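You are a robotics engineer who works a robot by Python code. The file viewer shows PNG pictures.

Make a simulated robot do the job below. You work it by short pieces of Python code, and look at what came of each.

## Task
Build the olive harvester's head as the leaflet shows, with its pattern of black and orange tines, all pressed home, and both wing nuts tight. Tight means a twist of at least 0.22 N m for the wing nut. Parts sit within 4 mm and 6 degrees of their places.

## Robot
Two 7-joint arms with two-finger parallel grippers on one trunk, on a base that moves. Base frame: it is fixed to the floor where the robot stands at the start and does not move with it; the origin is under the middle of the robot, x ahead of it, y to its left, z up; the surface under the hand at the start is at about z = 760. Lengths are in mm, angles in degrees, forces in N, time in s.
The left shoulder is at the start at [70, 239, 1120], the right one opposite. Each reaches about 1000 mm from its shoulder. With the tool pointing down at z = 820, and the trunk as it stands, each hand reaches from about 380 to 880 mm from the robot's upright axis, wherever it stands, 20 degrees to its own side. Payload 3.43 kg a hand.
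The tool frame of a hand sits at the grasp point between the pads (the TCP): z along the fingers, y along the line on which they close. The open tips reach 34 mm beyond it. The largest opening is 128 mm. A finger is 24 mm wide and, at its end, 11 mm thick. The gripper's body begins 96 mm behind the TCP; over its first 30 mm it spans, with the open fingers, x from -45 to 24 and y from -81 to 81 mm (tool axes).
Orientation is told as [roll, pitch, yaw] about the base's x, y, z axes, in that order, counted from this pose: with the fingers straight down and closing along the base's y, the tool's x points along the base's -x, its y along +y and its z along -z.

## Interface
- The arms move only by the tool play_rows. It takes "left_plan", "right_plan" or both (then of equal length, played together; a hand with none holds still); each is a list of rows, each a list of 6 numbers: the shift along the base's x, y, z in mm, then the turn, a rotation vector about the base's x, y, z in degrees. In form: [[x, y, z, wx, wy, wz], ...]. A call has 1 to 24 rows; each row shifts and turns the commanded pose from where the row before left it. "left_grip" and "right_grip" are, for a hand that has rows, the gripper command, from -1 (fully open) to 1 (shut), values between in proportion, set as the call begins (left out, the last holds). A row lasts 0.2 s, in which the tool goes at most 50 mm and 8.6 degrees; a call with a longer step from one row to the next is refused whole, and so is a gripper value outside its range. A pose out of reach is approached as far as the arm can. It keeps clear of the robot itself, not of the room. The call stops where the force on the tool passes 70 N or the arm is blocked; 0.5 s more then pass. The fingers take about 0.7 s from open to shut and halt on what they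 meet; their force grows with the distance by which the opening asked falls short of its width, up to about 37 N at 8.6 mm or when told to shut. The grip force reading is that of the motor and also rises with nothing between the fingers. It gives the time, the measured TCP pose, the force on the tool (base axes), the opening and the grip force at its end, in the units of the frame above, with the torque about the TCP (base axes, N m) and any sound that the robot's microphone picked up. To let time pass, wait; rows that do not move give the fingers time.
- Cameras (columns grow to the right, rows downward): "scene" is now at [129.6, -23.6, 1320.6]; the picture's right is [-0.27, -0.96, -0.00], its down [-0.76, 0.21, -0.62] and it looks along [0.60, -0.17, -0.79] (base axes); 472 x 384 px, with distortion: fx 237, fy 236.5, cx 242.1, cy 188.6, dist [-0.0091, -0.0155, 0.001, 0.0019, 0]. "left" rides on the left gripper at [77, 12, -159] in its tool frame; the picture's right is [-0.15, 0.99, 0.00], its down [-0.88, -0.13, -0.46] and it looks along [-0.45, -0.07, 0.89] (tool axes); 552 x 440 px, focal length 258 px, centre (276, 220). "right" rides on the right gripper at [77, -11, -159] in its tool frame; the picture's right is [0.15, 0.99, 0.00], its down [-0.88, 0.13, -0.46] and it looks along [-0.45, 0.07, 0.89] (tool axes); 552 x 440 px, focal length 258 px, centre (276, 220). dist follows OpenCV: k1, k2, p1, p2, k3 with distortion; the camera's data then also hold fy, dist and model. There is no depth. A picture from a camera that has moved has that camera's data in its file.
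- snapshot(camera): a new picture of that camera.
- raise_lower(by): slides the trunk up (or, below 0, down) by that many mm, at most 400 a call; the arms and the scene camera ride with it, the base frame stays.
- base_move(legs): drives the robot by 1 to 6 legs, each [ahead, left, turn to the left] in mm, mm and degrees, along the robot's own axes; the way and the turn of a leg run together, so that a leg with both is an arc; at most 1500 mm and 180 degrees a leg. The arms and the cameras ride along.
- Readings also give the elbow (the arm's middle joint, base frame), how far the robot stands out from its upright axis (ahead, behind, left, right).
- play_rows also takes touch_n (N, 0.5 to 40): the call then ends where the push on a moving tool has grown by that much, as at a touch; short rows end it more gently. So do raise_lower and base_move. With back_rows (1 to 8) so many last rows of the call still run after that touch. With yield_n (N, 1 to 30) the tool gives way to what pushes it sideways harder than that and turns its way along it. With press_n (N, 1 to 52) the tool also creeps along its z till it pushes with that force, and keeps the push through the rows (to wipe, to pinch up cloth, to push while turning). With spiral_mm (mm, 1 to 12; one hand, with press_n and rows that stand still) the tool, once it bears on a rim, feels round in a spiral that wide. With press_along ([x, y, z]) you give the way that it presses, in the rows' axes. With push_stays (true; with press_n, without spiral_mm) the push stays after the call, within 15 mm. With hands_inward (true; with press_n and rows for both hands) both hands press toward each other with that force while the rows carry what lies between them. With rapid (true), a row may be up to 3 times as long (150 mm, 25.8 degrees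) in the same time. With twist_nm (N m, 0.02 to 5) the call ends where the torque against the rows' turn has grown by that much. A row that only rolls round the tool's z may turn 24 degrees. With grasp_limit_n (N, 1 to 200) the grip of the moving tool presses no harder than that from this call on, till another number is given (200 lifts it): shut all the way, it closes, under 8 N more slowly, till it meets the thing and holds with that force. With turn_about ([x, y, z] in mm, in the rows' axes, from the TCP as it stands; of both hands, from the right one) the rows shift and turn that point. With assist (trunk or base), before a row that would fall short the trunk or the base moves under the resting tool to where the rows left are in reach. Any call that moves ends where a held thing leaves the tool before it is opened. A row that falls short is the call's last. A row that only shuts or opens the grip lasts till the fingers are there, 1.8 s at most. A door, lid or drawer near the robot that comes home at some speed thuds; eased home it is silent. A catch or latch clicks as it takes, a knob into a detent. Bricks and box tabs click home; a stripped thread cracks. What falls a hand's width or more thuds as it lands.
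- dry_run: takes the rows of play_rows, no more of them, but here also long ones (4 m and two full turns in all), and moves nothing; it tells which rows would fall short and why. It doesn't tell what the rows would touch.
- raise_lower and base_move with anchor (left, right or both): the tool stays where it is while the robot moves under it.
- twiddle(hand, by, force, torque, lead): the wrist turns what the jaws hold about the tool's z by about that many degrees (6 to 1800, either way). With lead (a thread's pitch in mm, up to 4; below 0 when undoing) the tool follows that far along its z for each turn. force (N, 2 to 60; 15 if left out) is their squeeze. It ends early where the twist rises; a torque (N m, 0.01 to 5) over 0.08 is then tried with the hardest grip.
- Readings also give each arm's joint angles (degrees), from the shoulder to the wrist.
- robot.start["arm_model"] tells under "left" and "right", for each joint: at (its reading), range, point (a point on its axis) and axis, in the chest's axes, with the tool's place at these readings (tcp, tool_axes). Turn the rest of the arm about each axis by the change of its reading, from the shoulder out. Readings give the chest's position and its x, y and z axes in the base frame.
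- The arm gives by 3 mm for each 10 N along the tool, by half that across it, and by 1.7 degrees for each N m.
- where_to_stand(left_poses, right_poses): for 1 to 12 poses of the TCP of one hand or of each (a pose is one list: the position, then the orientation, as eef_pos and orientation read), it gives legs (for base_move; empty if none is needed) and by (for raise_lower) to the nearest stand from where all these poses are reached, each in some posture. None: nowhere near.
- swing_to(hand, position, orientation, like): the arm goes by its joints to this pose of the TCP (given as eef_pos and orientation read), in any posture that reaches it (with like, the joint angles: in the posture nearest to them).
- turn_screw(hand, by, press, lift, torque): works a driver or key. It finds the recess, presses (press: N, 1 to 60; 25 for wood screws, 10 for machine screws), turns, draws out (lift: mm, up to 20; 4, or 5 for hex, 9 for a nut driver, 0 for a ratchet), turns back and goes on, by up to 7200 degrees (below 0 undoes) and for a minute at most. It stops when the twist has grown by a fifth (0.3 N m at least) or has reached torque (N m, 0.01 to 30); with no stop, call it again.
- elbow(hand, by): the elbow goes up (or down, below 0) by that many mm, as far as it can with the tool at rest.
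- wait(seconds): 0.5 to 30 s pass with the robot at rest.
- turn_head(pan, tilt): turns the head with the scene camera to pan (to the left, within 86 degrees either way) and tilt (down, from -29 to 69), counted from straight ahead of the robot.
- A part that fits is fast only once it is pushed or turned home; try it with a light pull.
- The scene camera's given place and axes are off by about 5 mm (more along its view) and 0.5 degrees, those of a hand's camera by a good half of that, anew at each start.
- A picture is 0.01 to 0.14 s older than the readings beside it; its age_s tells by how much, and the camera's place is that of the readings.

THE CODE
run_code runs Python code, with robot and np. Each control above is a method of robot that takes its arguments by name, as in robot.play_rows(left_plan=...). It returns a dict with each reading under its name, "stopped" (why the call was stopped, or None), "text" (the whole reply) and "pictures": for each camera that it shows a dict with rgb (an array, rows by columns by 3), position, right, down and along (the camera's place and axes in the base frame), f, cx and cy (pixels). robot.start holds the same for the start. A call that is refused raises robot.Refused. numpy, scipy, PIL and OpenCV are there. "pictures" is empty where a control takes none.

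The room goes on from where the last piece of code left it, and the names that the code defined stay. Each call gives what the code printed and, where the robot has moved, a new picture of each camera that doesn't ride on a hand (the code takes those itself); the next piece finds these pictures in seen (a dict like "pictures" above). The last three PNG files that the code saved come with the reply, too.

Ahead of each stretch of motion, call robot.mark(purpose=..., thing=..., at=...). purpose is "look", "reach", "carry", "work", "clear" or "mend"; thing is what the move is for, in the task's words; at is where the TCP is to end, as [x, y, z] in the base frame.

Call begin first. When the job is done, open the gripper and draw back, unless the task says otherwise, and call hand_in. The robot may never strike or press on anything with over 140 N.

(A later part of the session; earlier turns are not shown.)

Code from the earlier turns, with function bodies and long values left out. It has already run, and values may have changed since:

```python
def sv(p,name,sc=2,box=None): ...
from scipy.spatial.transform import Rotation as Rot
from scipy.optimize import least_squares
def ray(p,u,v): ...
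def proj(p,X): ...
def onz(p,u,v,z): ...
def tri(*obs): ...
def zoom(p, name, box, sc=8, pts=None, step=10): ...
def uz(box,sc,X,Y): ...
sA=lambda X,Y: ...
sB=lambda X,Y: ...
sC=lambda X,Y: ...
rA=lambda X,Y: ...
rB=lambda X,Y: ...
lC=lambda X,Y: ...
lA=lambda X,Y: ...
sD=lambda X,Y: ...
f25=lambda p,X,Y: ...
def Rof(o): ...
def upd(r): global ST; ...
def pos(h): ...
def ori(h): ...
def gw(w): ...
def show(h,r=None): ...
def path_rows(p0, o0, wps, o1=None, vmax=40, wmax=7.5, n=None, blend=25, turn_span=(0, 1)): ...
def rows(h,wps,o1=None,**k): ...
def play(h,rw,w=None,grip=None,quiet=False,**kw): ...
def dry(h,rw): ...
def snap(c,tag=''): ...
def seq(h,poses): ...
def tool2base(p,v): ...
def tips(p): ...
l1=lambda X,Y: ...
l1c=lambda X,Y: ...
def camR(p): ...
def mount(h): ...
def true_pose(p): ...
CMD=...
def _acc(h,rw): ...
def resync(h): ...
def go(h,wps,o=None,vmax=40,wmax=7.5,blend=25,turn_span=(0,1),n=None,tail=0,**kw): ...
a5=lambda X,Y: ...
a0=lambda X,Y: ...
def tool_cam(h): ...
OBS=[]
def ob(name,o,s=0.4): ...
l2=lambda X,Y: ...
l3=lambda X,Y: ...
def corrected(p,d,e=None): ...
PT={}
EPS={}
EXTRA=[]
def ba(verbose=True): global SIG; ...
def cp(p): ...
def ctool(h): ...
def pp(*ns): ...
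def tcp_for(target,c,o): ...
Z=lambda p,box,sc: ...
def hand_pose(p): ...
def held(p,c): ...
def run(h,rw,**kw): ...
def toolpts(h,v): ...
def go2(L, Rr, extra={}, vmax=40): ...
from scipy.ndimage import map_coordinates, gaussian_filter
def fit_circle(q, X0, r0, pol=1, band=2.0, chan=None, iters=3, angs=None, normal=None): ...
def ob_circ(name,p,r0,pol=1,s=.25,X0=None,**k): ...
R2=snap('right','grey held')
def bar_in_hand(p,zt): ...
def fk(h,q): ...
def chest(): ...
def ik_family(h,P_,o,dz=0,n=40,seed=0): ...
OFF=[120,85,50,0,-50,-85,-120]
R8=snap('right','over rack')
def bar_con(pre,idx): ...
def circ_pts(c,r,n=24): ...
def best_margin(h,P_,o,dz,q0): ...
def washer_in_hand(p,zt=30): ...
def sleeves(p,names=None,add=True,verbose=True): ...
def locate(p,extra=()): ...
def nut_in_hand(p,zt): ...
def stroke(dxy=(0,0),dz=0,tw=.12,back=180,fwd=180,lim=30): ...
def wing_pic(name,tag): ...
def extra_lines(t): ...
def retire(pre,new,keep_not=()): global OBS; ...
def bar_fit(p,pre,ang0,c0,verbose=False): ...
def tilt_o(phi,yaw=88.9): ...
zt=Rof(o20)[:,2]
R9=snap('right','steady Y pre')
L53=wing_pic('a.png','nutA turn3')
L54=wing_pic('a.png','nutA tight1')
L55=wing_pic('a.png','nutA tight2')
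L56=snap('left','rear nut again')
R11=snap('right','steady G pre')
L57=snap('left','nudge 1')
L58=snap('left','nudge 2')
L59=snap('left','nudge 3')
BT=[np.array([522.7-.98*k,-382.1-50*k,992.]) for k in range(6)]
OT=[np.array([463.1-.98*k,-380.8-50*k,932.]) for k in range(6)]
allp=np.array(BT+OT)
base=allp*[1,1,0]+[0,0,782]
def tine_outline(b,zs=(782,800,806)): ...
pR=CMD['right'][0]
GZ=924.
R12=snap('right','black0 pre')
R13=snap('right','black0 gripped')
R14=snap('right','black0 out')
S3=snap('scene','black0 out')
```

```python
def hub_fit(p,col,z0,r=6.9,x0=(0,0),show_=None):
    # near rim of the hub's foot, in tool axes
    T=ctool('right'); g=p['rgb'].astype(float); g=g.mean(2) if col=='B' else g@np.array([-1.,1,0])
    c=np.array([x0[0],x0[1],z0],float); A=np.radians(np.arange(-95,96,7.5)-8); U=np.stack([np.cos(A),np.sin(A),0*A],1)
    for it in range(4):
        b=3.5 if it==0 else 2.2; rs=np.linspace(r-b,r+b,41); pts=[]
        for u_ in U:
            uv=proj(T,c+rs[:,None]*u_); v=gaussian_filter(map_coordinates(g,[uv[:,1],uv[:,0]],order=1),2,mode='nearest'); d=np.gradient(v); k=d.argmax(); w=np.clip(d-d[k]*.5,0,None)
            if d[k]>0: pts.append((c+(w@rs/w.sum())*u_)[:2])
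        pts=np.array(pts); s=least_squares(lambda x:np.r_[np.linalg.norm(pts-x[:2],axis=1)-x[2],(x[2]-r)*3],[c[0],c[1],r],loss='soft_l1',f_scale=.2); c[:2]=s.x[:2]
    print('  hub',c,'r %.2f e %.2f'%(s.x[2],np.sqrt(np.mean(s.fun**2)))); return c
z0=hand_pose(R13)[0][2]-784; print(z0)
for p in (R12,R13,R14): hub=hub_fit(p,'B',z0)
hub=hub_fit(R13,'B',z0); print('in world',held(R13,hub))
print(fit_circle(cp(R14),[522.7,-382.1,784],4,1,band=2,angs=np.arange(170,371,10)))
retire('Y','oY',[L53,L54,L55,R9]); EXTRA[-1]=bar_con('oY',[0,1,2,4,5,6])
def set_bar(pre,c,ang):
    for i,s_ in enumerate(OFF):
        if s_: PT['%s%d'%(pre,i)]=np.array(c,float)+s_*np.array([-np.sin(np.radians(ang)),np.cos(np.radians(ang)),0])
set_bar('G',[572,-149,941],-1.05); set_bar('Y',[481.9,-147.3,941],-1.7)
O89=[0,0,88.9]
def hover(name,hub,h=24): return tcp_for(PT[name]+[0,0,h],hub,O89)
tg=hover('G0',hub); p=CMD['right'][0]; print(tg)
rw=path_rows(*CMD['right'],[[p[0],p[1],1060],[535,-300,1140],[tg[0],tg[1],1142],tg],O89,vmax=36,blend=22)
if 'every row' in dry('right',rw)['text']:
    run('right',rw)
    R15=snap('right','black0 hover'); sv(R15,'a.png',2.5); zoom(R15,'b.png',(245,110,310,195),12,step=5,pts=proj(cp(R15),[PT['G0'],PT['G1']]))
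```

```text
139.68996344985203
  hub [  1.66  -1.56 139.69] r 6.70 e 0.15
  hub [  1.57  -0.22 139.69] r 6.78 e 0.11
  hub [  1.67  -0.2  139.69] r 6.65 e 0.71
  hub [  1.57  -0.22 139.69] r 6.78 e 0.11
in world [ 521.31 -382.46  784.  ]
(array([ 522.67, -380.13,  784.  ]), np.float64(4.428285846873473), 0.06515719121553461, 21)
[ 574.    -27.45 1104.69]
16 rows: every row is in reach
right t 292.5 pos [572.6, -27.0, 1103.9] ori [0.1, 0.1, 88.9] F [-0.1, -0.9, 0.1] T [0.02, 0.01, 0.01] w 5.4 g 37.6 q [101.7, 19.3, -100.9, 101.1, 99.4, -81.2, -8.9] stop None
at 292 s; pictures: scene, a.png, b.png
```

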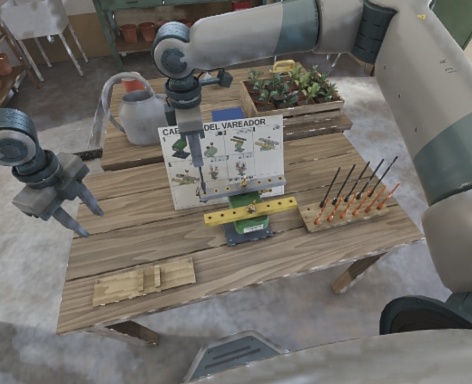

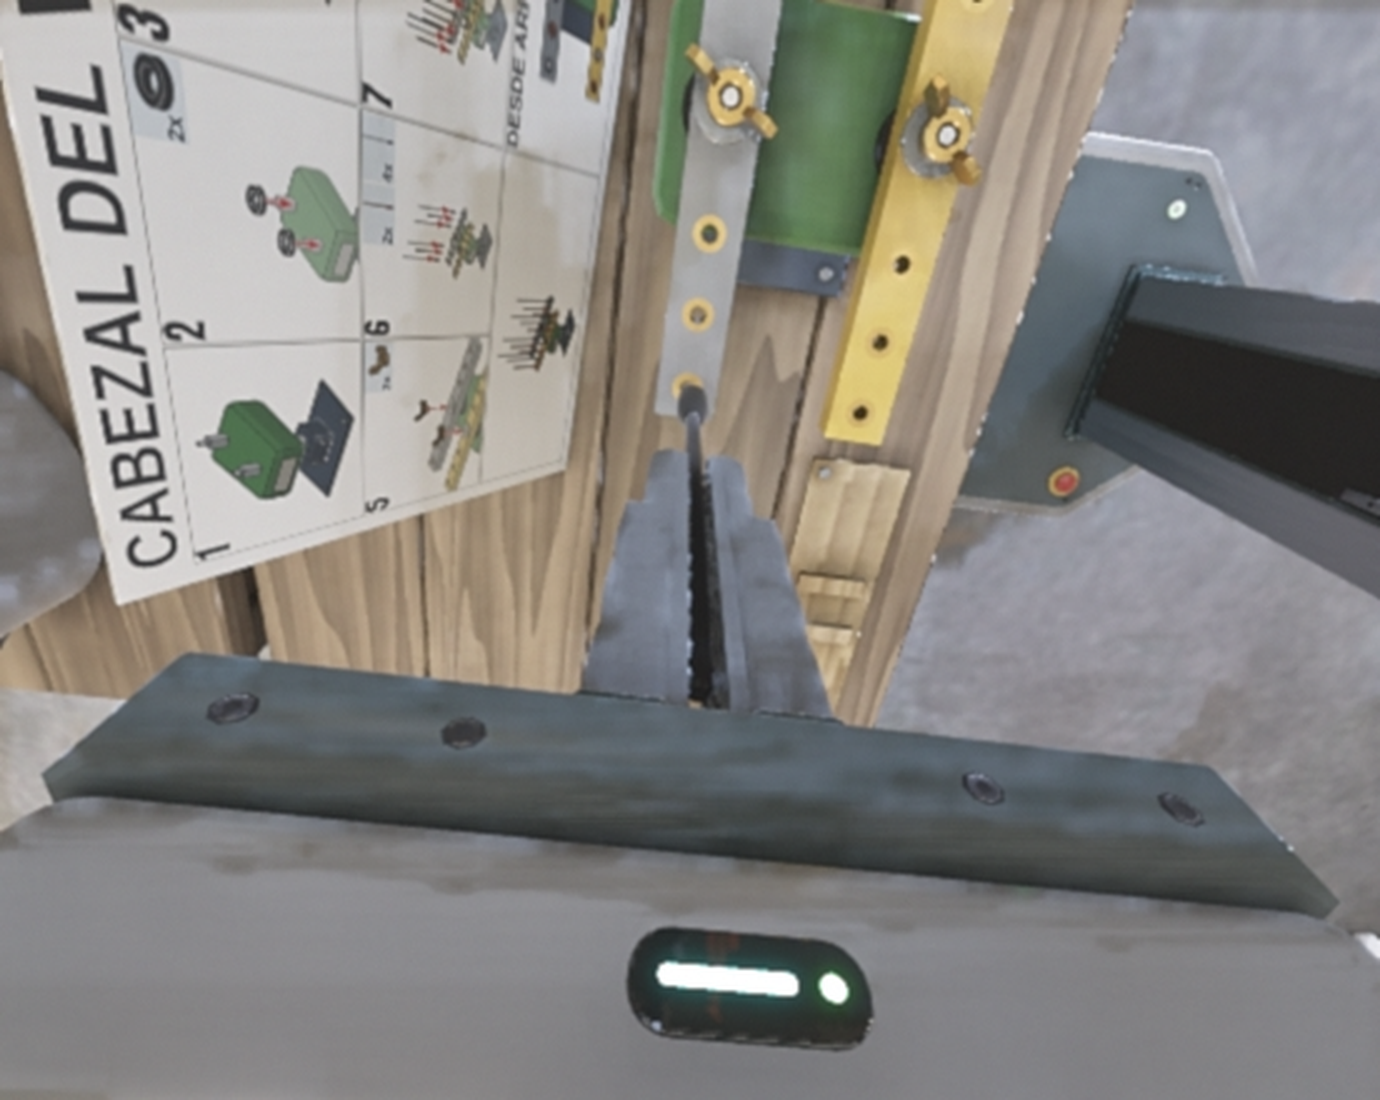

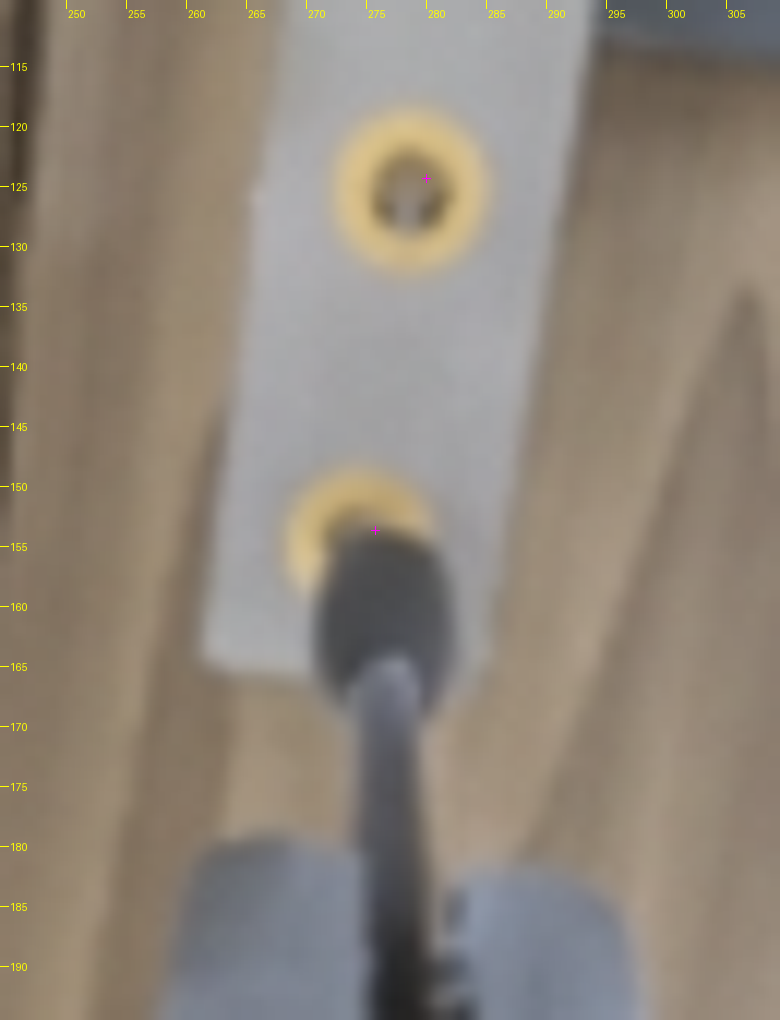

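```python
def blob(p,name,r0=3.8,pol=-1,band=2.6,s=.3,chan=None,add=True):
    q=cp(p); c_,r_,e_,k=fit_circle(q,PT[name],r0,pol,band=band,chan=chan); uv=proj(q,c_); print('   ',name,(c_-PT[name])[:2],round(r_,2),round(e_,2),k)
    if add: OBS.append((name,p,uv[0],uv[1],s))
    return uv
for p in (R12,R13,R14): blob(p,'rackS',4.3,-1,chan=[-1,0,1]); locate(p)
print('hub in rack',held(R13,hub),held(R12,hub_fit(R12,'B',z0)),'hole',fit_circle(cp(R14),[522.7,-381,784],4.3,1,band=2,angs=np.arange(170,371,10)))
sleeves(R15,['G1','G2','Y0','Y1','Y2'])
zoom(R15,'a.png',(265,15,400,125),9,pts=proj(cp(R15),[PT[n] for n in('studR','studF','pFL')]))
zoom(R14,'b.png',(260,142,305,182),20,step=5,pts=proj(cp(R14),np.r_[circ_pts(held(R13,hub),4.4,12),[PT['rackS']]]))
```

```text
rackS [-0.73 -0.47] 4.8 0.16 48
   eps [ 0.34  0.21  0.02  0.03 -0.05 -0.02] rms 0.34 n 1
    rackS [-0.55 -0.24] 4.46 0.33 46
   eps [ 0.25  0.11  0.    0.02 -0.04 -0.01] rms 0.24 n 1
    rackS [0.03 1.68] 4.53 0.19 48
   eps [-0.03 -0.63 -0.16 -0.11  0.    0.01] rms 0.60 n 1
  hub [  1.6   -1.6  139.69] r 6.70 e 0.15
hub in rack [ 521.73 -382.31  783.94] [ 523.43 -382.75  785.17] hole (array([ 522.6 , -381.43,  784.  ]), np.float64(4.461235205121494), 0.0700045313978792, 21)
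    G1 ok [1.41 1.59] 7.49 0.06 48
    G2 ok [1.43 1.56] 7.51 0.07 48
    Y0 -- [1.13 1.18] 3.34 0.14 48
    Y1 -- [1.1  1.21] 3.38 0.16 48
    Y2 -- [1.31 1.15] 3.45 0.38 48
at 292 s; pictures: a.png, b.png
```

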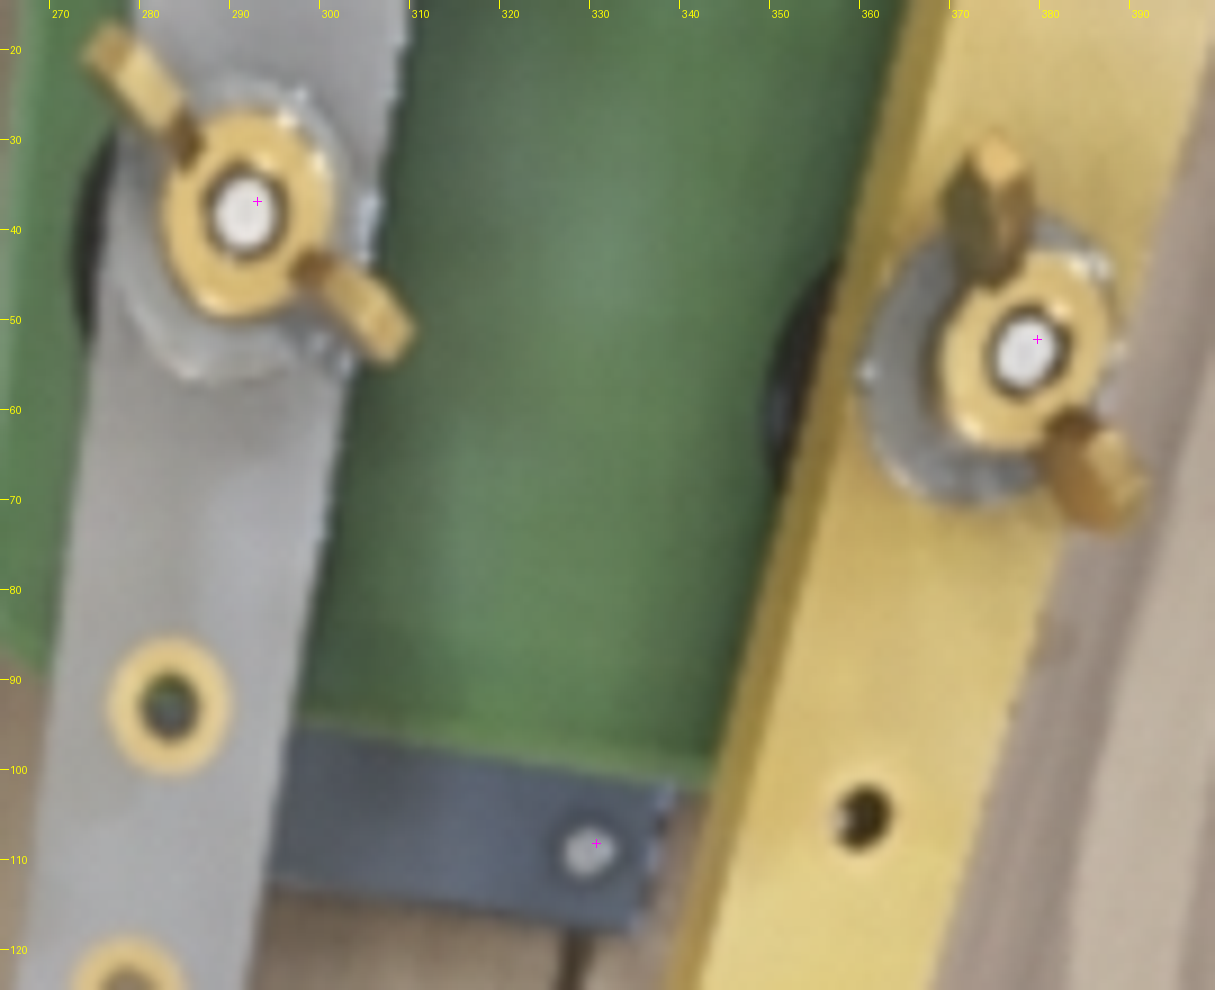

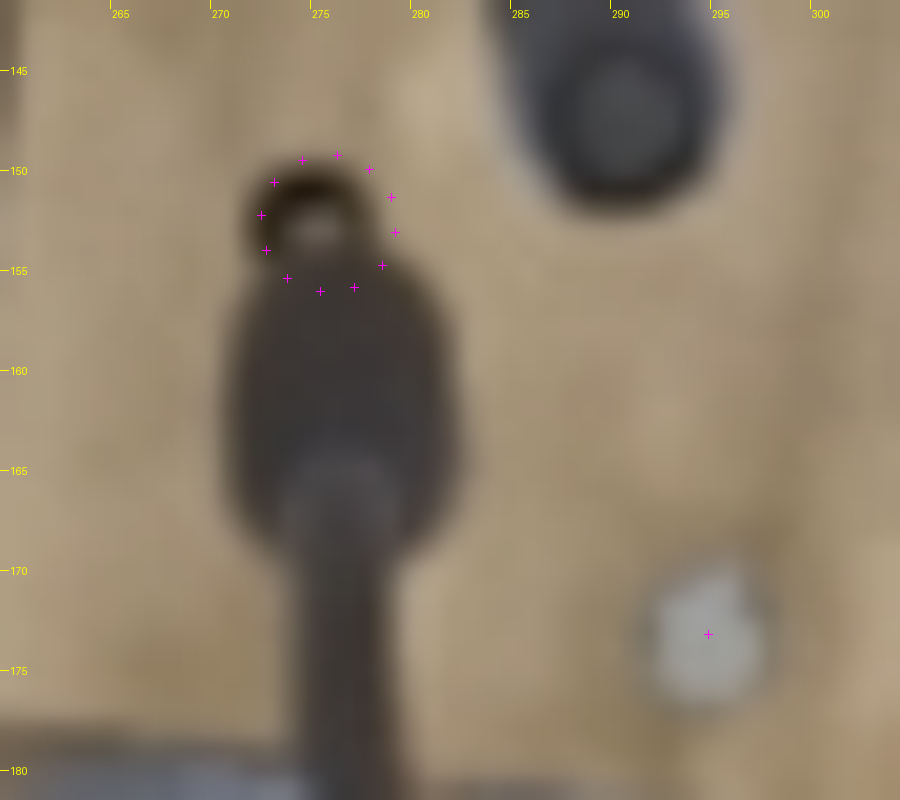

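```python
def sleeves(p,names,add=True,verbose=True):
    q=cp(p); out=[]
    for n in names:
        uv=proj(q,circ_pts(PT[n],10,8))
        if uv[:,0].min()<2 or uv[:,0].max()>549 or uv[:,1].min()<2 or uv[:,1].max()>275: continue
        try:
            if n[0]=='G': c_,r_,e_,k=fit_circle(q,PT[n],7.45,1,band=3.2,chan=[-1,0,1]); ok=abs(r_-7.47)<.25 and e_<.17 and k>=44
            elif n[0]=='Y': c_,r_,e_,k=fit_circle(q,PT[n],3.7,1,band=3); ok=3.1<r_<4.2 and e_<.25 and k>=44
            else: c_,r_,e_,k=fit_circle(q,PT[n],3.2,-1,band=2.4,chan=[0,0,1]); ok=2.7<r_<3.7 and e_<.2 and k>=44
        except Exception: continue
        if ok:
            u_=proj(q,c_); out.append((n,u_))
            if add and not any(o[0]==n and o[1] is p for o in OBS): OBS.append((n,p,u_[0],u_[1],.25 if n[0]=='Y' else .12))
        if verbose: print('   ',n,'ok' if ok else '--',(c_-PT[n])[:2],round(r_,2),round(e_,2),k)
    return out
sleeves(R15,['Y0','Y1','Y2','studR','studF']); locate(R15); sleeves(R15,['G1','G2','Y0','Y1','Y2','studR','studF'],add=False)
print(fit_circle(cp(R15),PT['G0'],7.45,1,band=2.5,chan=[-1,0,1],angs=np.arange(215,400,8)),PT['G0'])
hub=np.array([1.25,-.25,139.7]); tip=hub+[0,0,18]
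d=PT['G0']-held(R15,tip); print('d',d,'hand',hand_pose(R15)[0],CMD['right'])
```

```text
Y0 ok [1.13 1.18] 3.35 0.15 48
    Y1 ok [1.09 1.21] 3.38 0.17 48
    Y2 -- [1.31 1.15] 3.45 0.39 48
    studR ok [1.19 1.31] 3.06 0.1 48
    studF ok [0.91 1.46] 3.05 0.11 48
   eps [-0.69 -0.9  -0.51 -0.09  0.09  0.03] rms 0.86 n 6
    G1 ok [0.2  0.12] 7.48 0.06 48
    G2 ok [0.24 0.16] 7.51 0.07 48
    Y0 ok [ 0.03 -0.38] 3.34 0.14 48
    Y1 ok [-0.  -0.3] 3.38 0.17 48
    Y2 -- [ 0.21 -0.31] 3.45 0.39 48
    studR ok [ 0.05 -0.02] 3.05 0.1 48
    studF ok [-0.16  0.06] 3.05 0.11 48
(array([574.18, -28.53, 941.  ]), np.float64(7.902000797869073), 0.06518993167834049, 24) [574.2  -29.02 941.  ]
d [ 2.19  0.23 -5.77] hand [ 572.07  -27.68 1104.47] [array([ 574.  ,  -27.45, 1104.69]), array([ 0. ,  0. , 88.9])]
at 292 s; pictures: none, as the robot has not moved
```

```python
def aim(name,tip,refs,tag,pic=None):
    p=snap('right',tag); sleeves(p,refs,verbose=False); locate(p); d=PT[name]-held(p,tip)
    print('   to socket',d,'hand',hand_pose(p)[0],'cmd',CMD['right'][0])
    if pic: zoom(p,pic,(250,115,305,190),10,step=5,pts=proj(cp(p),[PT[name]]))
    return p,d
refs=['G1','G2','Y0','Y1','Y2','studR','studF']
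run('right',[[.9,.2,-1,0,0,0],[.5,.1,-1,0,0,0]])
R16,d=aim('G0',tip,refs,'black0 hover2','a.png')
```

```text
right t 293.1 pos [573.2, -27.1, 1103.3] ori [0.1, 0.1, 88.9] F [-0.9, -0.6, 0.1] T [0.02, -0.01, -0.03] w 5.4 g 37.0 q [101.6, 19.3, -100.9, 100.9, 99.3, -81.2, -9.1] stop None
   eps [-0.26 -1.08 -0.47 -0.1   0.04  0.05] rms 0.90 n 7
   to socket [ 1.07  0.52 -4.64] hand [ 573.25  -27.69 1103.34] cmd [ 575.4   -27.15 1102.69]
at 293 s; pictures: scene, a.png
```

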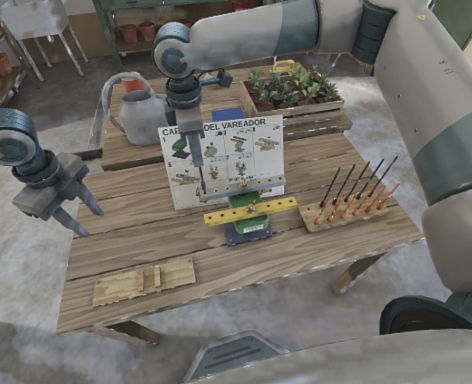

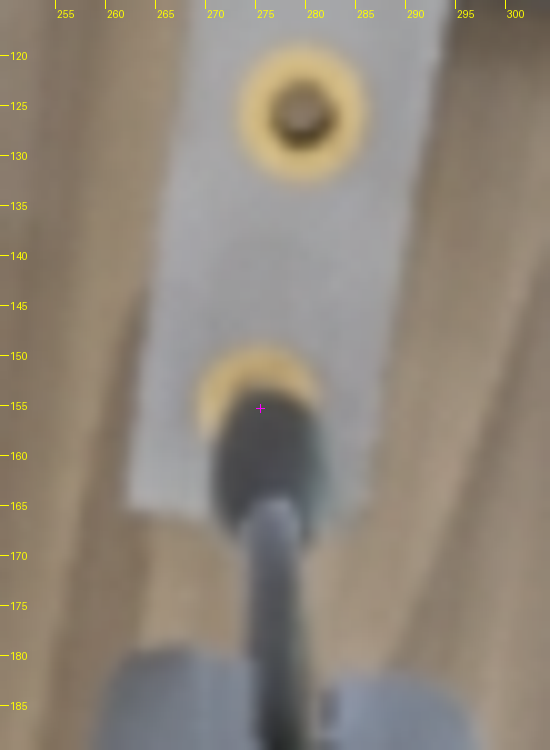

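```python
run('right',[[.3,.3,-1,0,0,0]]+[[0,0,-1.5,0,0,0]]*12,touch_n=3)
R17,d=aim('G0',tip,refs,'black0 touch','a.png')
```

```text
right t 296.1 pos [574.4, -26.5, 1085.1] ori [0.0, 0.3, 88.8] F [-0.3, 0.2, -0.3] T [-0.07, 0.04, 0.0] w 5.4 g 36.8 q [100.0, 18.9, -101.6, 100.6, 97.7, -80.3, -8.8] stop None
   eps [-0.24 -0.89 -0.62 -0.05  0.04  0.05] rms 0.97 n 7
   to socket [-0.27 -0.59 13.8 ] hand [ 574.67  -26.23 1084.89] cmd [ 575.7   -26.85 1083.69]
at 296 s; pictures: scene, a.png
```

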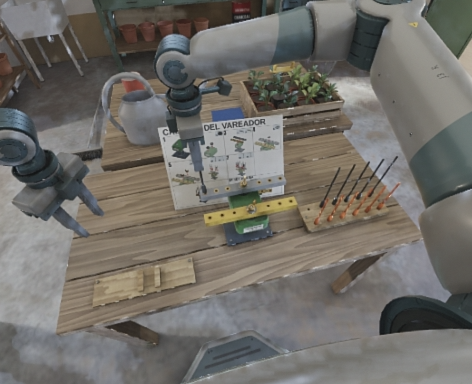

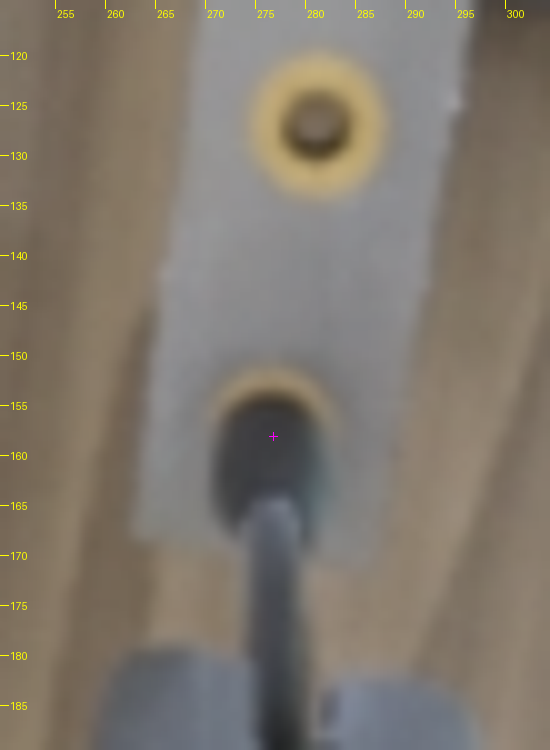

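```python
robot.mark(purpose='work',thing='black tine',at=[574.5,-27,1080])
run('right',[[0,0,-1,0,0,0]]*8,touch_n=4)
R18,d=aim('G0',tip,refs,'black0 touch2','a.png')
r=run('right',[[0]*6]*8,press_n=18)
R19,d=aim('G0',tip,refs,'black0 pressed','b.png'); hub_fit(R19,'B',z0)
```

```text
right t 298.4 pos [575.4, -27.0, 1080.7] ori [-0.1, 0.2, 88.8] F [0.3, -0.6, 0.1] T [-0.02, -0.03, -0.03] w 5.4 g 37.3 q [99.9, 18.8, -102.6, 100.7, 97.3, -79.2, -8.7] stop stopped in row 8 (right hand): the force on the tool changed by as much as was asked; the commanded pose now lies on the row's line, as far along as the tool got
   >> ['heard: snap', "stopped in row 8 (right hand): the force on the tool changed by as much as was asked; the commanded pose now lies on the row's line, as far along as the tool got"]
   eps [-0.31 -0.53 -0.91 -0.02  0.04  0.08] rms 1.34 n 7
   to socket [-0.51 -0.38 18.73] hand [ 574.67  -26.82 1079.96] cmd [ 575.7   -26.85 1080.7 ]
right t 300.2 pos [575.1, -26.7, 1080.2] ori [-0.1, 0.3, 88.9] F [-0.8, -0.6, 18.8] T [-0.2, 0.13, -0.01] w 5.4 g 37.1 q [99.7, 18.8, -102.6, 100.4, 97.2, -79.3, -8.9] stop None
   eps [-0.31 -0.49 -1.13 -0.01  0.04  0.08] rms 1.20 n 7
   to socket [-0.41 -0.36 19.4 ] hand [ 574.33  -26.58 1079.29] cmd [ 575.1  -26.7 1080.2]
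  hub [  1.75  -0.47 139.69] r 6.12 e 0.47
at 300 s; pictures: scene, a.png, b.png
```

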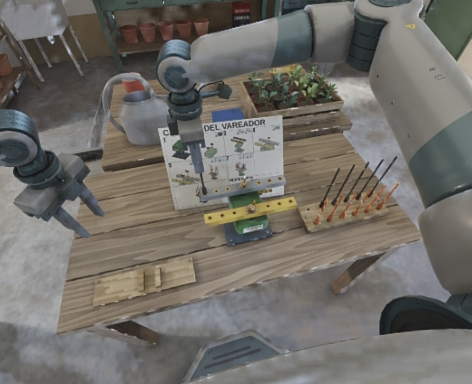

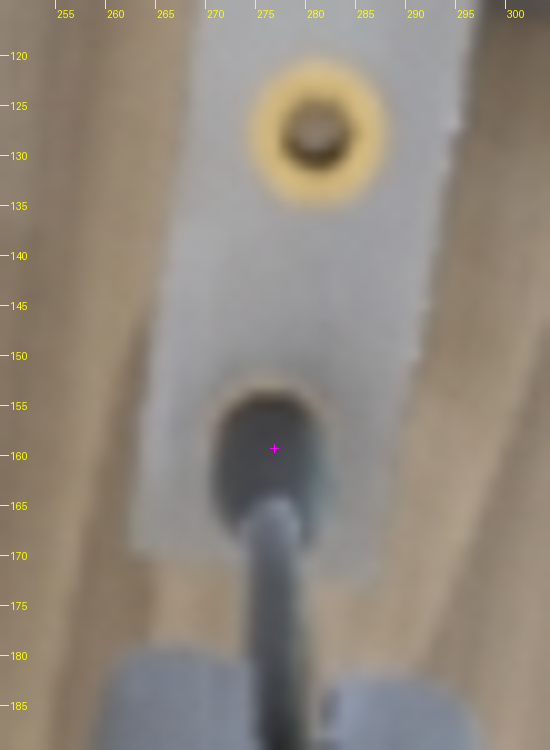

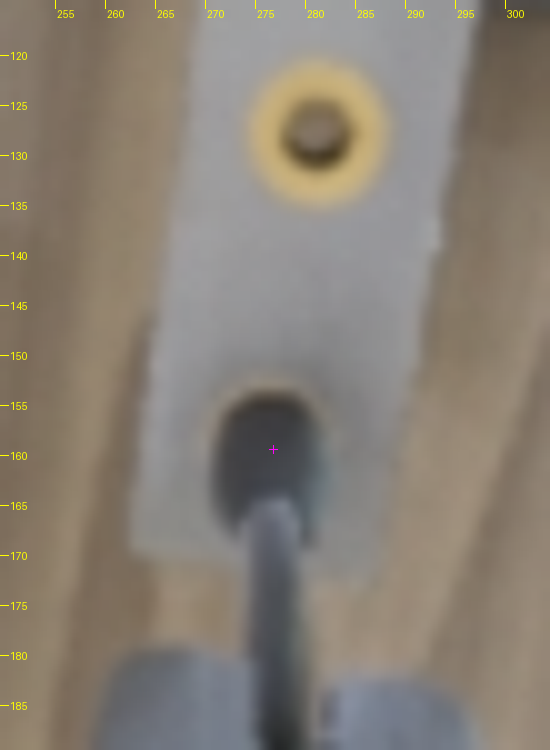

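```python
show('right')
r=play('right',[[0,0,.7,0,0,0]]*2+[[0]*6]*3)
```

```text
right t 300.2 pos [575.1, -26.7, 1080.2] ori [-0.1, 0.3, 88.9] F [-0.8, -0.6, 18.8] T [-0.2, 0.13, -0.01] w 5.4 g 37.1 q [99.7, 18.8, -102.6, 100.4, 97.2, -79.3, -8.9] stop None
right t 301.3 pos [575.1, -26.7, 1080.3] ori [-0.1, 0.2, 88.9] F [0.8, -0.2, 14.7] T [-0.12, 0.07, 0.03] w 5.4 g 36.6 q [99.6, 18.8, -102.5, 100.5, 97.1, -79.4, -8.9] stop None
at 301 s; pictures: scene
```

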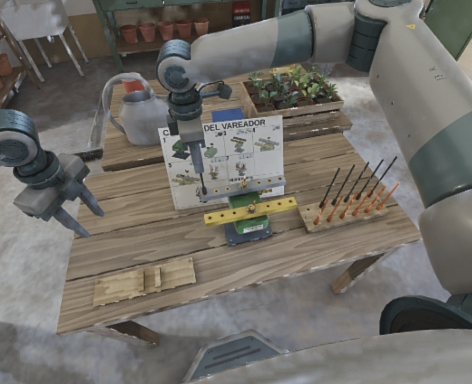

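```python
r=play('right',[[0,0,2,0,0,0]]*3+[[0]*6]*3)
R20,d=aim('G0',tip,refs,'black0 pull','a.png')
```

```text
right t 302.6 pos [575.2, -26.9, 1080.6] ori [0.0, 0.2, 88.9] F [0.0, -0.7, 1.6] T [0.02, -0.05, 0.02] w 5.4 g 36.9 q [99.7, 18.9, -102.3, 100.7, 97.2, -79.5, -8.7] stop None
   eps [-0.26 -0.48 -0.92 -0.02  0.04  0.09] rms 1.23 n 7
   to socket [-0.43 -0.32 18.81] hand [ 574.53  -26.81 1079.89] cmd [ 575.1  -26.7 1080.2]
at 303 s; pictures: scene, a.png
```

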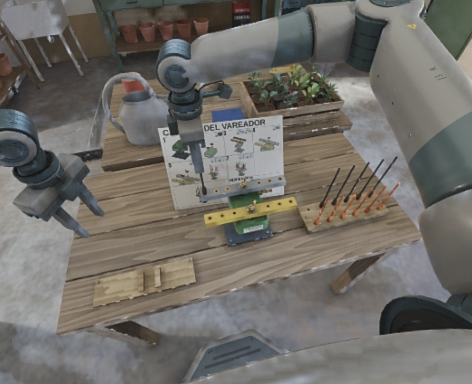

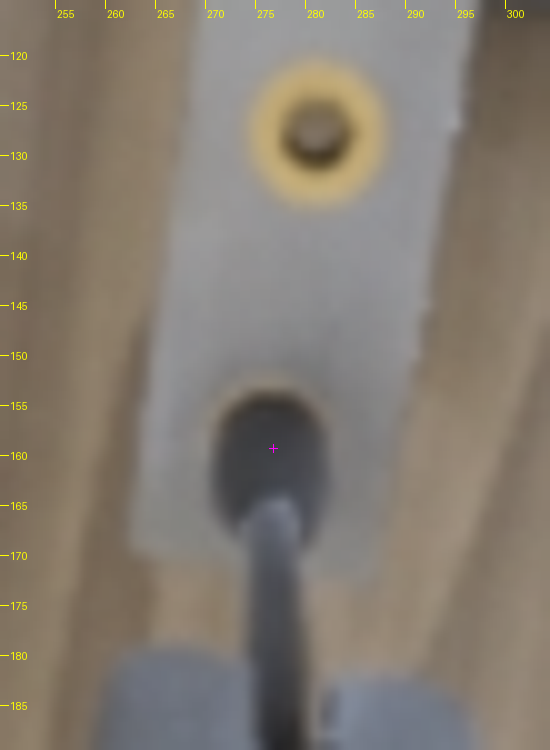

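```python
r=play('right',[[0,0,1.3,0,0,0]]*2+[[0]*6]*3); print(extra_lines(r['text']))
```

```text
right t 304.1 pos [575.3, -26.9, 1080.7] ori [0.0, 0.2, 88.9] F [0.4, -1.5, -0.1] T [0.01, -0.01, 0.0] w 5.4 g 36.8 q [99.7, 18.9, -102.3, 100.7, 97.2, -79.5, -8.7] stop None
[]
at 304 s; pictures: scene
```

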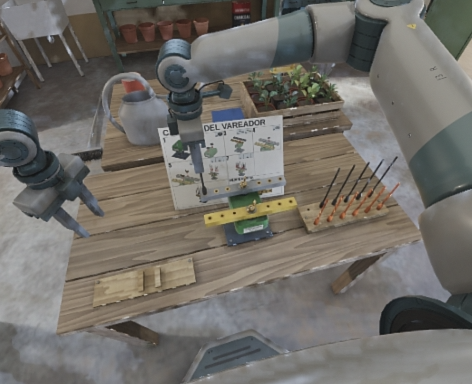

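```python
r=play('right',[[0,0,1.25,0,0,0]]*2+[[0]*6]*3); print(extra_lines(r['text']))
```

```text
right t 305.2 pos [575.5, -27.0, 1080.8] ori [0.0, 0.1, 88.9] F [-0.4, -2.9, -6.6] T [0.04, -0.07, -0.01] w 5.4 g 36.4 q [99.7, 18.9, -102.3, 100.8, 97.2, -79.5, -8.6] stop None
[]
at 305 s; pictures: scene
```

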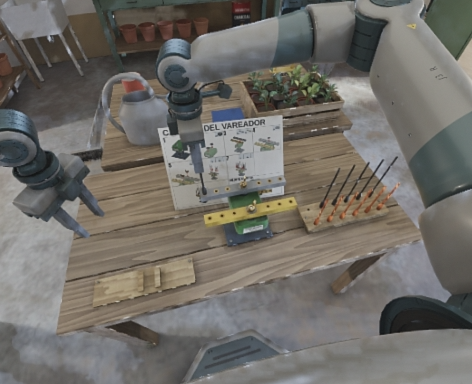

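```python
OBS[:]=[o for o in OBS if not (o[1] is R19)]
sleeves(L59,['G%d'%i for i in(0,1,2,4,5,6)],verbose=False)
for p in (L56,L57,L58,L59): 
    q=cp(p)
    for i in(0,1,2,4,5,6):
        n='Y%d'%i; uv=proj(q,circ_pts(PT[n],10,8))
        if uv[:,0].min()<2 or uv[:,0].max()>549 or uv[:,1].min()<2 or uv[:,1].max()>275: continue
        c_,r_,e_,k=fit_circle(q,PT[n],4,1,band=3)
        if abs(r_-3.95)<.25 and e_<.15: OBS.append((n,p,*proj(q,c_),.3))
EXTRA.append(bar_con('G',[0,1,2,4,5,6])); EXTRA.append(bar_con('Y',[0,1,2,4,5,6]))
EXTRA.append(lambda G:np.r_[((G('G0')+G('G6'))/2-G('studR'))[:2]/.3,((G('Y0')+G('Y6'))/2-G('studF'))[:2]/.3,(G('G0')[2]-G('G6')[2])/.5,(G('Y0')[2]-G('Y6')[2])/.5,(G('G0')[2]-G('oG0')[2])/.5,(G('Y0')[2]-G('oY0')[2])/.5])
for n in ('G0','G6','Y6','G4','G5'):
    if not any(o[0]==n for o in OBS): print('no obs',n)
c_=fit_circle(cp(R15),PT['G0'],7.45,1,band=2.5,chan=[-1,0,1],angs=np.arange(215,400,8))[0]; OBS.append(('G0',R15,*proj(cp(R15),c_),.5))
import time; t0=time.time(); ba(); print(time.time()-t0); pp(*['G%d'%i for i in(0,1,2,4,5,6)],*['Y%d'%i for i in(0,1,2,4,5,6)],'studR','studF','rackS')
for p in (R15,R16,R17,R18,R20): print(p['tag'],PT['G0']-held(p,hub),EPS[id(p)])
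```

```text
no obs G0
rms 0.39471809783089096 {'left': array([ 1.48, -0.14, -0.92, -0.  , -0.3 , -0.12]), 'right': array([-0.61,  0.42,  0.11, -0.19,  0.07,  0.07]), 'scene': array([ 1.02, -1.37,  2.73, -0.4 ,  0.09, -0.19])} sig [0.24 0.61 1.1  0.06 0.06 0.05 0.34 0.68 1.11 0.08 0.09 0.07 1.34 1.97 1.23 0.18 0.12 0.1 ]
39.10920190811157
G0 [575.  -28.8 941. ] [0.2 0.2 1.3]
G1 [574.3 -63.8 940.9] [0.2 0.2 1.3]
G2 [573.7 -98.8 940.9] [0.2 0.2 1.3]
G4 [ 571.7 -198.8  940.8] [0.3 0.2 1.3]
G5 [ 571.1 -233.8  940.8] [0.3 0.2 1.3]
G6 [ 570.4 -268.8  940.8] [0.3 0.2 1.3]
Y0 [485.8 -27.4 940.8] [0.3 0.2 1.3]
Y1 [484.8 -62.4 940.8] [0.2 0.2 1.3]
Y2 [483.8 -97.4 940.7] [0.2 0.2 1.3]
Y4 [ 481.  -197.3  940.7] [0.3 0.2 1.3]
Y5 [ 480.  -232.3  940.7] [0.3 0.2 1.3]
Y6 [ 479.  -267.3  940.7] [0.4 0.2 1.3]
studR [ 572.4 -148.8  951.4] [0.2 0.2 1.3]
studF [ 482.3 -147.3  951.6] [0.2 0.2 1.3]
rackS [ 493.2 -359.6  787. ] [0.4 0.3 1.3]
black0 hover [  2.51   0.05 -24.19] [-0.46 -0.44 -0.06 -0.07  0.06 -0.02]
black0 hover2 [  1.25   0.23 -23.29] [-0.02 -0.55  0.19 -0.08  0.    0.01]
black0 touch [-0.14 -0.99 -4.86] [ 0.01 -0.37  0.02 -0.04 -0.01 -0.  ]
black0 touch2 [-0.23 -0.79  0.14] [-0.1  -0.04 -0.36  0.    0.    0.05]
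black0 pull [-0.16 -0.8   0.14] [-0.03  0.   -0.32 -0.    0.    0.05]
at 305 s; pictures: none, as the robot has not moved
```

```python
h13=hub_fit(R13,'B',z0); HB=np.array([2.05,-.25+.2,z0])-h13; print('hub bias',HB)
BT=[np.array([523.0-.98*k,-382.2-50*k,994.]) for k in range(6)]; OT=[np.array([463.0-.98*k,-381.0-50*k,934.]) for k in range(6)]
RACK={('B',k):BT[k] for k in range(1,6)}; RACK.update({('O',k):OT[k] for k in range(6)})
PLACED={'G0':'B'}
def obstacles(skip=None):
    P_=[]
    for k,t in RACK.items():
        if k!=skip: P_.append(np.c_[np.tile(t[:2],(40,1)),np.linspace(784,t[2],40)])
    for n,c_ in PLACED.items():
        if n!=skip: P_.append(np.c_[np.tile(PT[n][:2],(40,1)),np.linspace(941,941+(210 if c_=='B' else 150),40)])
    for pre in 'GY':
        a,b=PT[pre+'0'],PT[pre+'6']
        for dx in(-12,0,12): P_.append(a+np.linspace(-.05,1.05,50)[:,None]*(b-a)+[dx,0,-3])
    for s_ in('studR','studF'): P_.append(circ_pts(PT[s_]+[0,0,8],17,12))
    return np.concatenate(P_)
def boxd(P_,lo,hi): return np.linalg.norm(np.maximum(0,np.maximum(np.array(lo)-P_,P_-np.array(hi))),axis=1).min()
def clearance(rw,w,held_=False,skip=None,start=None):
    p,o=start or CMD['right']; R=Rof(o); Ob=obstacles(skip); best=(1e9,)
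    for i,q in enumerate(rw):
        for f in(.25,.5,.75,1):
            pp_=p+np.array(q[:3])*f; T=(Ob-pp_)@R
            bs={'finger+':([-15,w/2,-96],[15,w/2+22,34]),'finger-':([-15,-w/2-22,-96],[15,-w/2,34]),'body':([-46,-84,-220],[30,84,-96]),'cam':([30,-45,-195],[110,25,-130])}
            if held_: bs['tine']=([-7,-7,34],[7,7,160])
            for n,(lo,hi) in bs.items():
                dd=boxd(T,lo,hi)-3.5
                if dd<best[0]: best=(round(dd,1),n,i,pp_.round(0))
        p=p+np.array(q[:3]); R=Rot.from_rotvec(q[3:],degrees=True).as_matrix()@R
    return best
def reach_tine(col,k,from_name):
    t=RACK[(col,k)]; p=CMD['right'][0]; tg=np.array([t[0]+.7,t[1]-.3,GZ])
    robot.mark(purpose='reach',thing={'B':'black','O':'orange'}[col]+' tine',at=[float(v) for v in tg.round()])
    ytop=min(PT[n][1] for n in PLACED)   # stay high until past the tines already set
    ya=min(p[1]-60,ytop-62); yb=max(t[1]+32,min(-325,ya-20))
    wps=[[p[0]-.018*(p[1]-ya),ya,p[2]+2]]
    if ya>-300: wps.append([t[0]+1.5,-305,1018])
    wps+=[[t[0]+1.3,t[1]+32,GZ+ (0)],tg]
    rw=path_rows(*CMD['right'],wps,O89,vmax=40,blend=22)
    c=clearance(rw,30); print('clearance',c)
    if c[0]<5 or 'every row' not in dry('right',rw)['text']: return None
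    run('right',rw,w=30)
    p=snap('right','%s%d pre'%(col,k)); h=hub_fit(p,col,hand_pose(p)[0][2]-784); print('   tine off centre',h[:2]+HB[:2],'hand',hand_pose(p)[0]); return p,h
robot.mark(purpose='clear',thing='black tine',at=[574,-90,1085])
play('right',[[0]*6],w=30); CMD['right']=[np.array([575.7,-26.85,pos('right')[2]]),np.array(O89,float)]
res=reach_tine('O',0,'G0')
if res: sv(res[0],'a.png',2)
```

```text
hub [  1.81  -0.36 139.69] r 6.78 e 0.11
hub bias [0.24 0.31 0.  ]
right t 306.6 pos [574.2, -24.3, 1080.2] ori [0.0, 0.2, 89.0] F [-0.1, 0.6, 0.1] T [0.03, 0.0, -0.01] w 29.9 g 0.1 q [99.6, 18.8, -102.2, 100.6, 97.2, -79.6, -8.7] stop None
clearance (np.float64(10.8), 'finger+', 12, array([ 464., -381.,  924.]))
13 rows: every row is in reach
right t 310.5 pos [464.7, -383.3, 926.6] ori [0.0, 0.1, 89.0] F [0.6, 0.3, 0.9] T [-0.01, 0.0, 0.04] w 29.9 g 0.0 q [87.2, 66.9, -113.7, 120.4, 74.8, -68.3, -32.2] stop None
  hub [ -1.97   2.34 141.42] r 6.91 e 0.11
   tine off centre [-1.73  2.65] hand [ 464.68 -382.08  925.42]
at 310 s; pictures: scene, a.png
```

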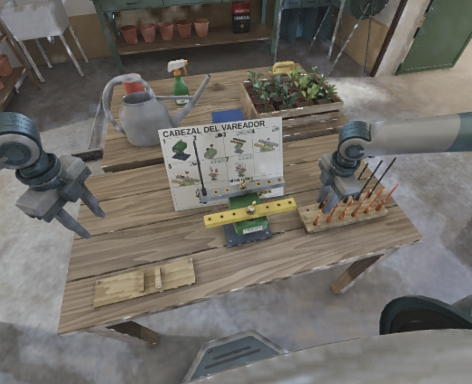

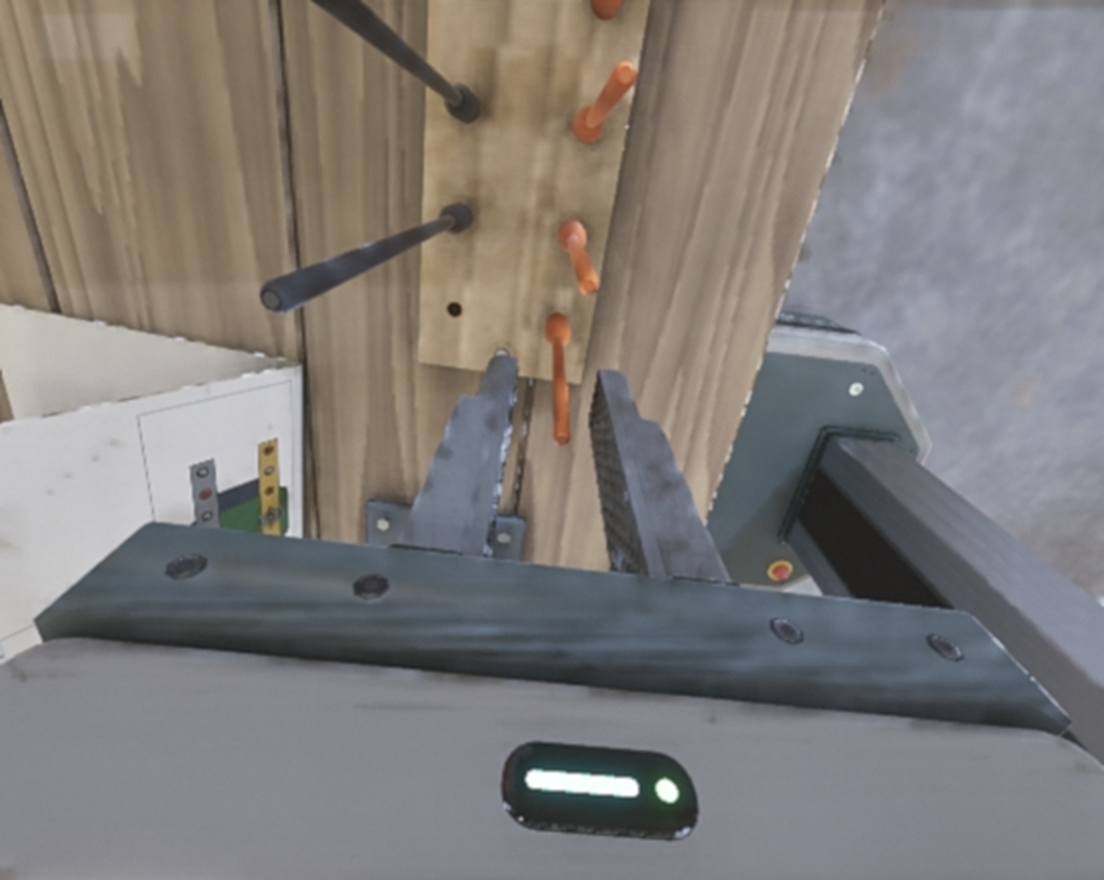

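```python
def grip_tine(col,k,h):
    off=Rof(O89)@np.r_[h[:2]+HB[:2],0]
    if abs(off[0])>1.4 or abs(off[1])>3.5: run('right',[[off[0]*.8,off[1]*.8,0,0,0,0]],quiet=True)
    run('right',[[0]*6],grip=1)
    p=snap('right','%s%d gripped'%(col,k)); z0=(hand_pose(p)[0][2]+pos('right')[2])/2-784.3
    hb=hub_fit(p,col,z0)+HB; del RACK[(col,k)]; return p,hb
BIAS=np.array([1.3,-.2,0])
def carry_tine(col,hb,name,refs,pic='a.png'):
    tg=hover(name,hb,23)+BIAS; p=CMD['right'][0]
    robot.mark(purpose='carry',thing={'B':'black','O':'orange'}[col]+' tine',at=[float(v) for v in (tg-[0,0,23]).round()])
    top=tg[2]+32; lift=[[0,0,5,0,0,0],[0,0,13,0,0,0],[0,0,22,0,0,0]]; p1=p+[0,0,40]
    ymid=-322 if name[1]!='6' else -332
    wps=[[p1[0],p1[1],p1[2]+30],[p[0]+(tg[0]-p[0])*.5,max(ymid,p[1]+25),top],[tg[0],tg[1],top+3],tg]
    rw=lift+path_rows(p1,CMD['right'][1],wps,O89,vmax=40,blend=16)
    c=clearance(rw[3:],6,True,start=(p1,O89)); print('clearance',c)
    if c[0]<4 or 'every row' not in dry('right',rw)['text']: return None
    r=run('right',rw)
    if r['stopped']: return None
    p,d=aim(name,hb+[0,0,18],refs,name+' hover',pic); hub_fit(p,col,hb[2]); return d
pg,hb=grip_tine('O',0,res[1]); print(hb)
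refs=['G2','G4','Y0','Y1','Y2','Y4','studR','studF']
d=carry_tine('O',hb,'G1',refs); zoom(pg,'b.png',(250,140,305,225),10,step=5,pts=proj(ctool('right'),circ_pts(hb,6.9,12)))
```

```text
right t 311.6 pos [461.6, -379.7, 927.5] ori [0.0, 0.1, 89.0] F [0.1, -0.4, 0.0] T [0.02, -0.03, 0.01] w 4.2 g 37.1 q [87.2, 67.1, -113.6, 121.1, 74.6, -68.5, -31.7] stop None
  hub [  0.15  -0.23 143.19] r 6.89 e 0.14
[  0.39   0.08 143.19]
clearance (np.float64(5.7), 'tine', 13, array([ 576.,  -64., 1107.]))
17 rows: every row is in reach
right t 316.3 pos [572.7, -66.9, 1108.6] ori [-0.1, 0.3, 88.9] F [-0.4, 0.5, -0.9] T [0.0, -0.02, 0.01] w 4.2 g 37.2 q [101.7, 24.2, -101.3, 103.9, 98.5, -81.3, -10.9] stop None
   eps [-0.32 -0.    0.78 -0.01  0.05 -0.01] rms 0.78 n 8
   to socket [ 0.17  3.37 -7.14] hand [ 573.91  -66.25 1109.25] cmd [ 575.72  -63.65 1107.11]
  hub [  1.2   -0.37 143.19] r 6.87 e 0.09
at 316 s; pictures: scene, a.png, b.png
```

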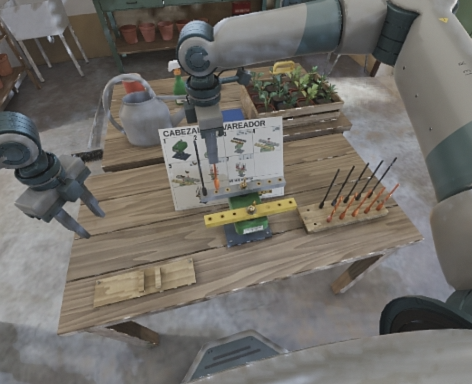

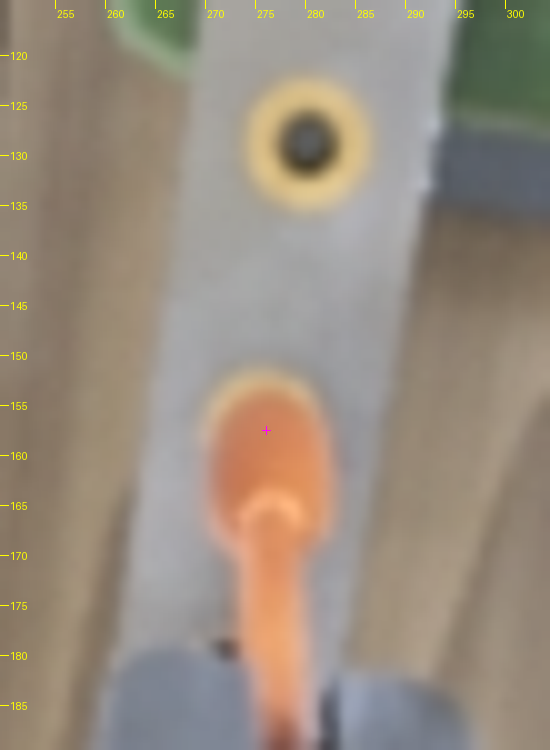

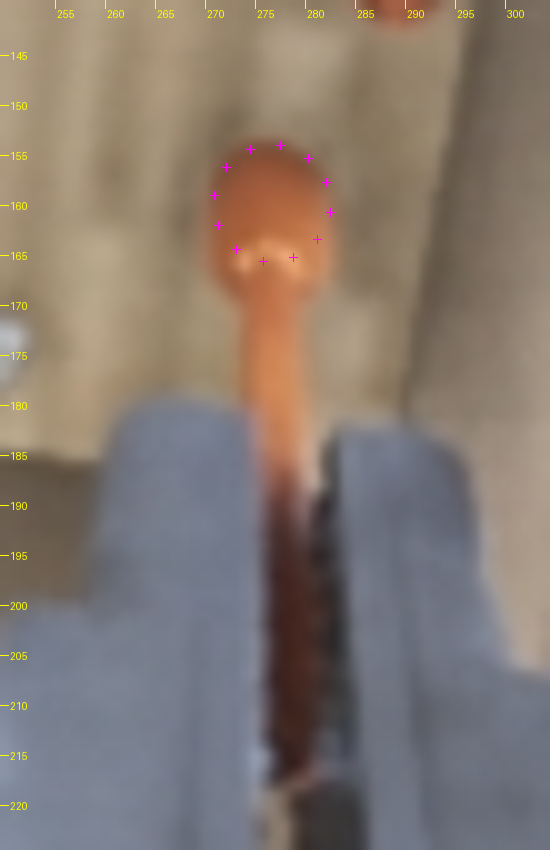

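```python
hb[0]=1.0
run('right',[[0,1.0,-1.5,0,0,0],[0,.8,-1.5,0,0,0],[0,0,-1,0,0,0]])
p,d=aim('G1',hb+[0,0,18],refs,'G1 hover2','a.png')
```

```text
right t 317.1 pos [574.9, -63.5, 1105.7] ori [-0.1, 0.3, 88.9] F [-0.2, 0.3, -0.1] T [0.02, 0.01, -0.01] w 4.2 g 37.2 q [101.4, 23.8, -101.4, 103.6, 98.3, -81.2, -10.7] stop None
   eps [-0.01  0.3   0.98  0.02 -0.02 -0.  ] rms 0.89 n 8
   to socket [-0.37  0.76 -4.43] hand [ 574.58  -63.18 1106.54] cmd [ 575.72  -61.85 1103.11]
at 317 s; pictures: scene, a.png
```

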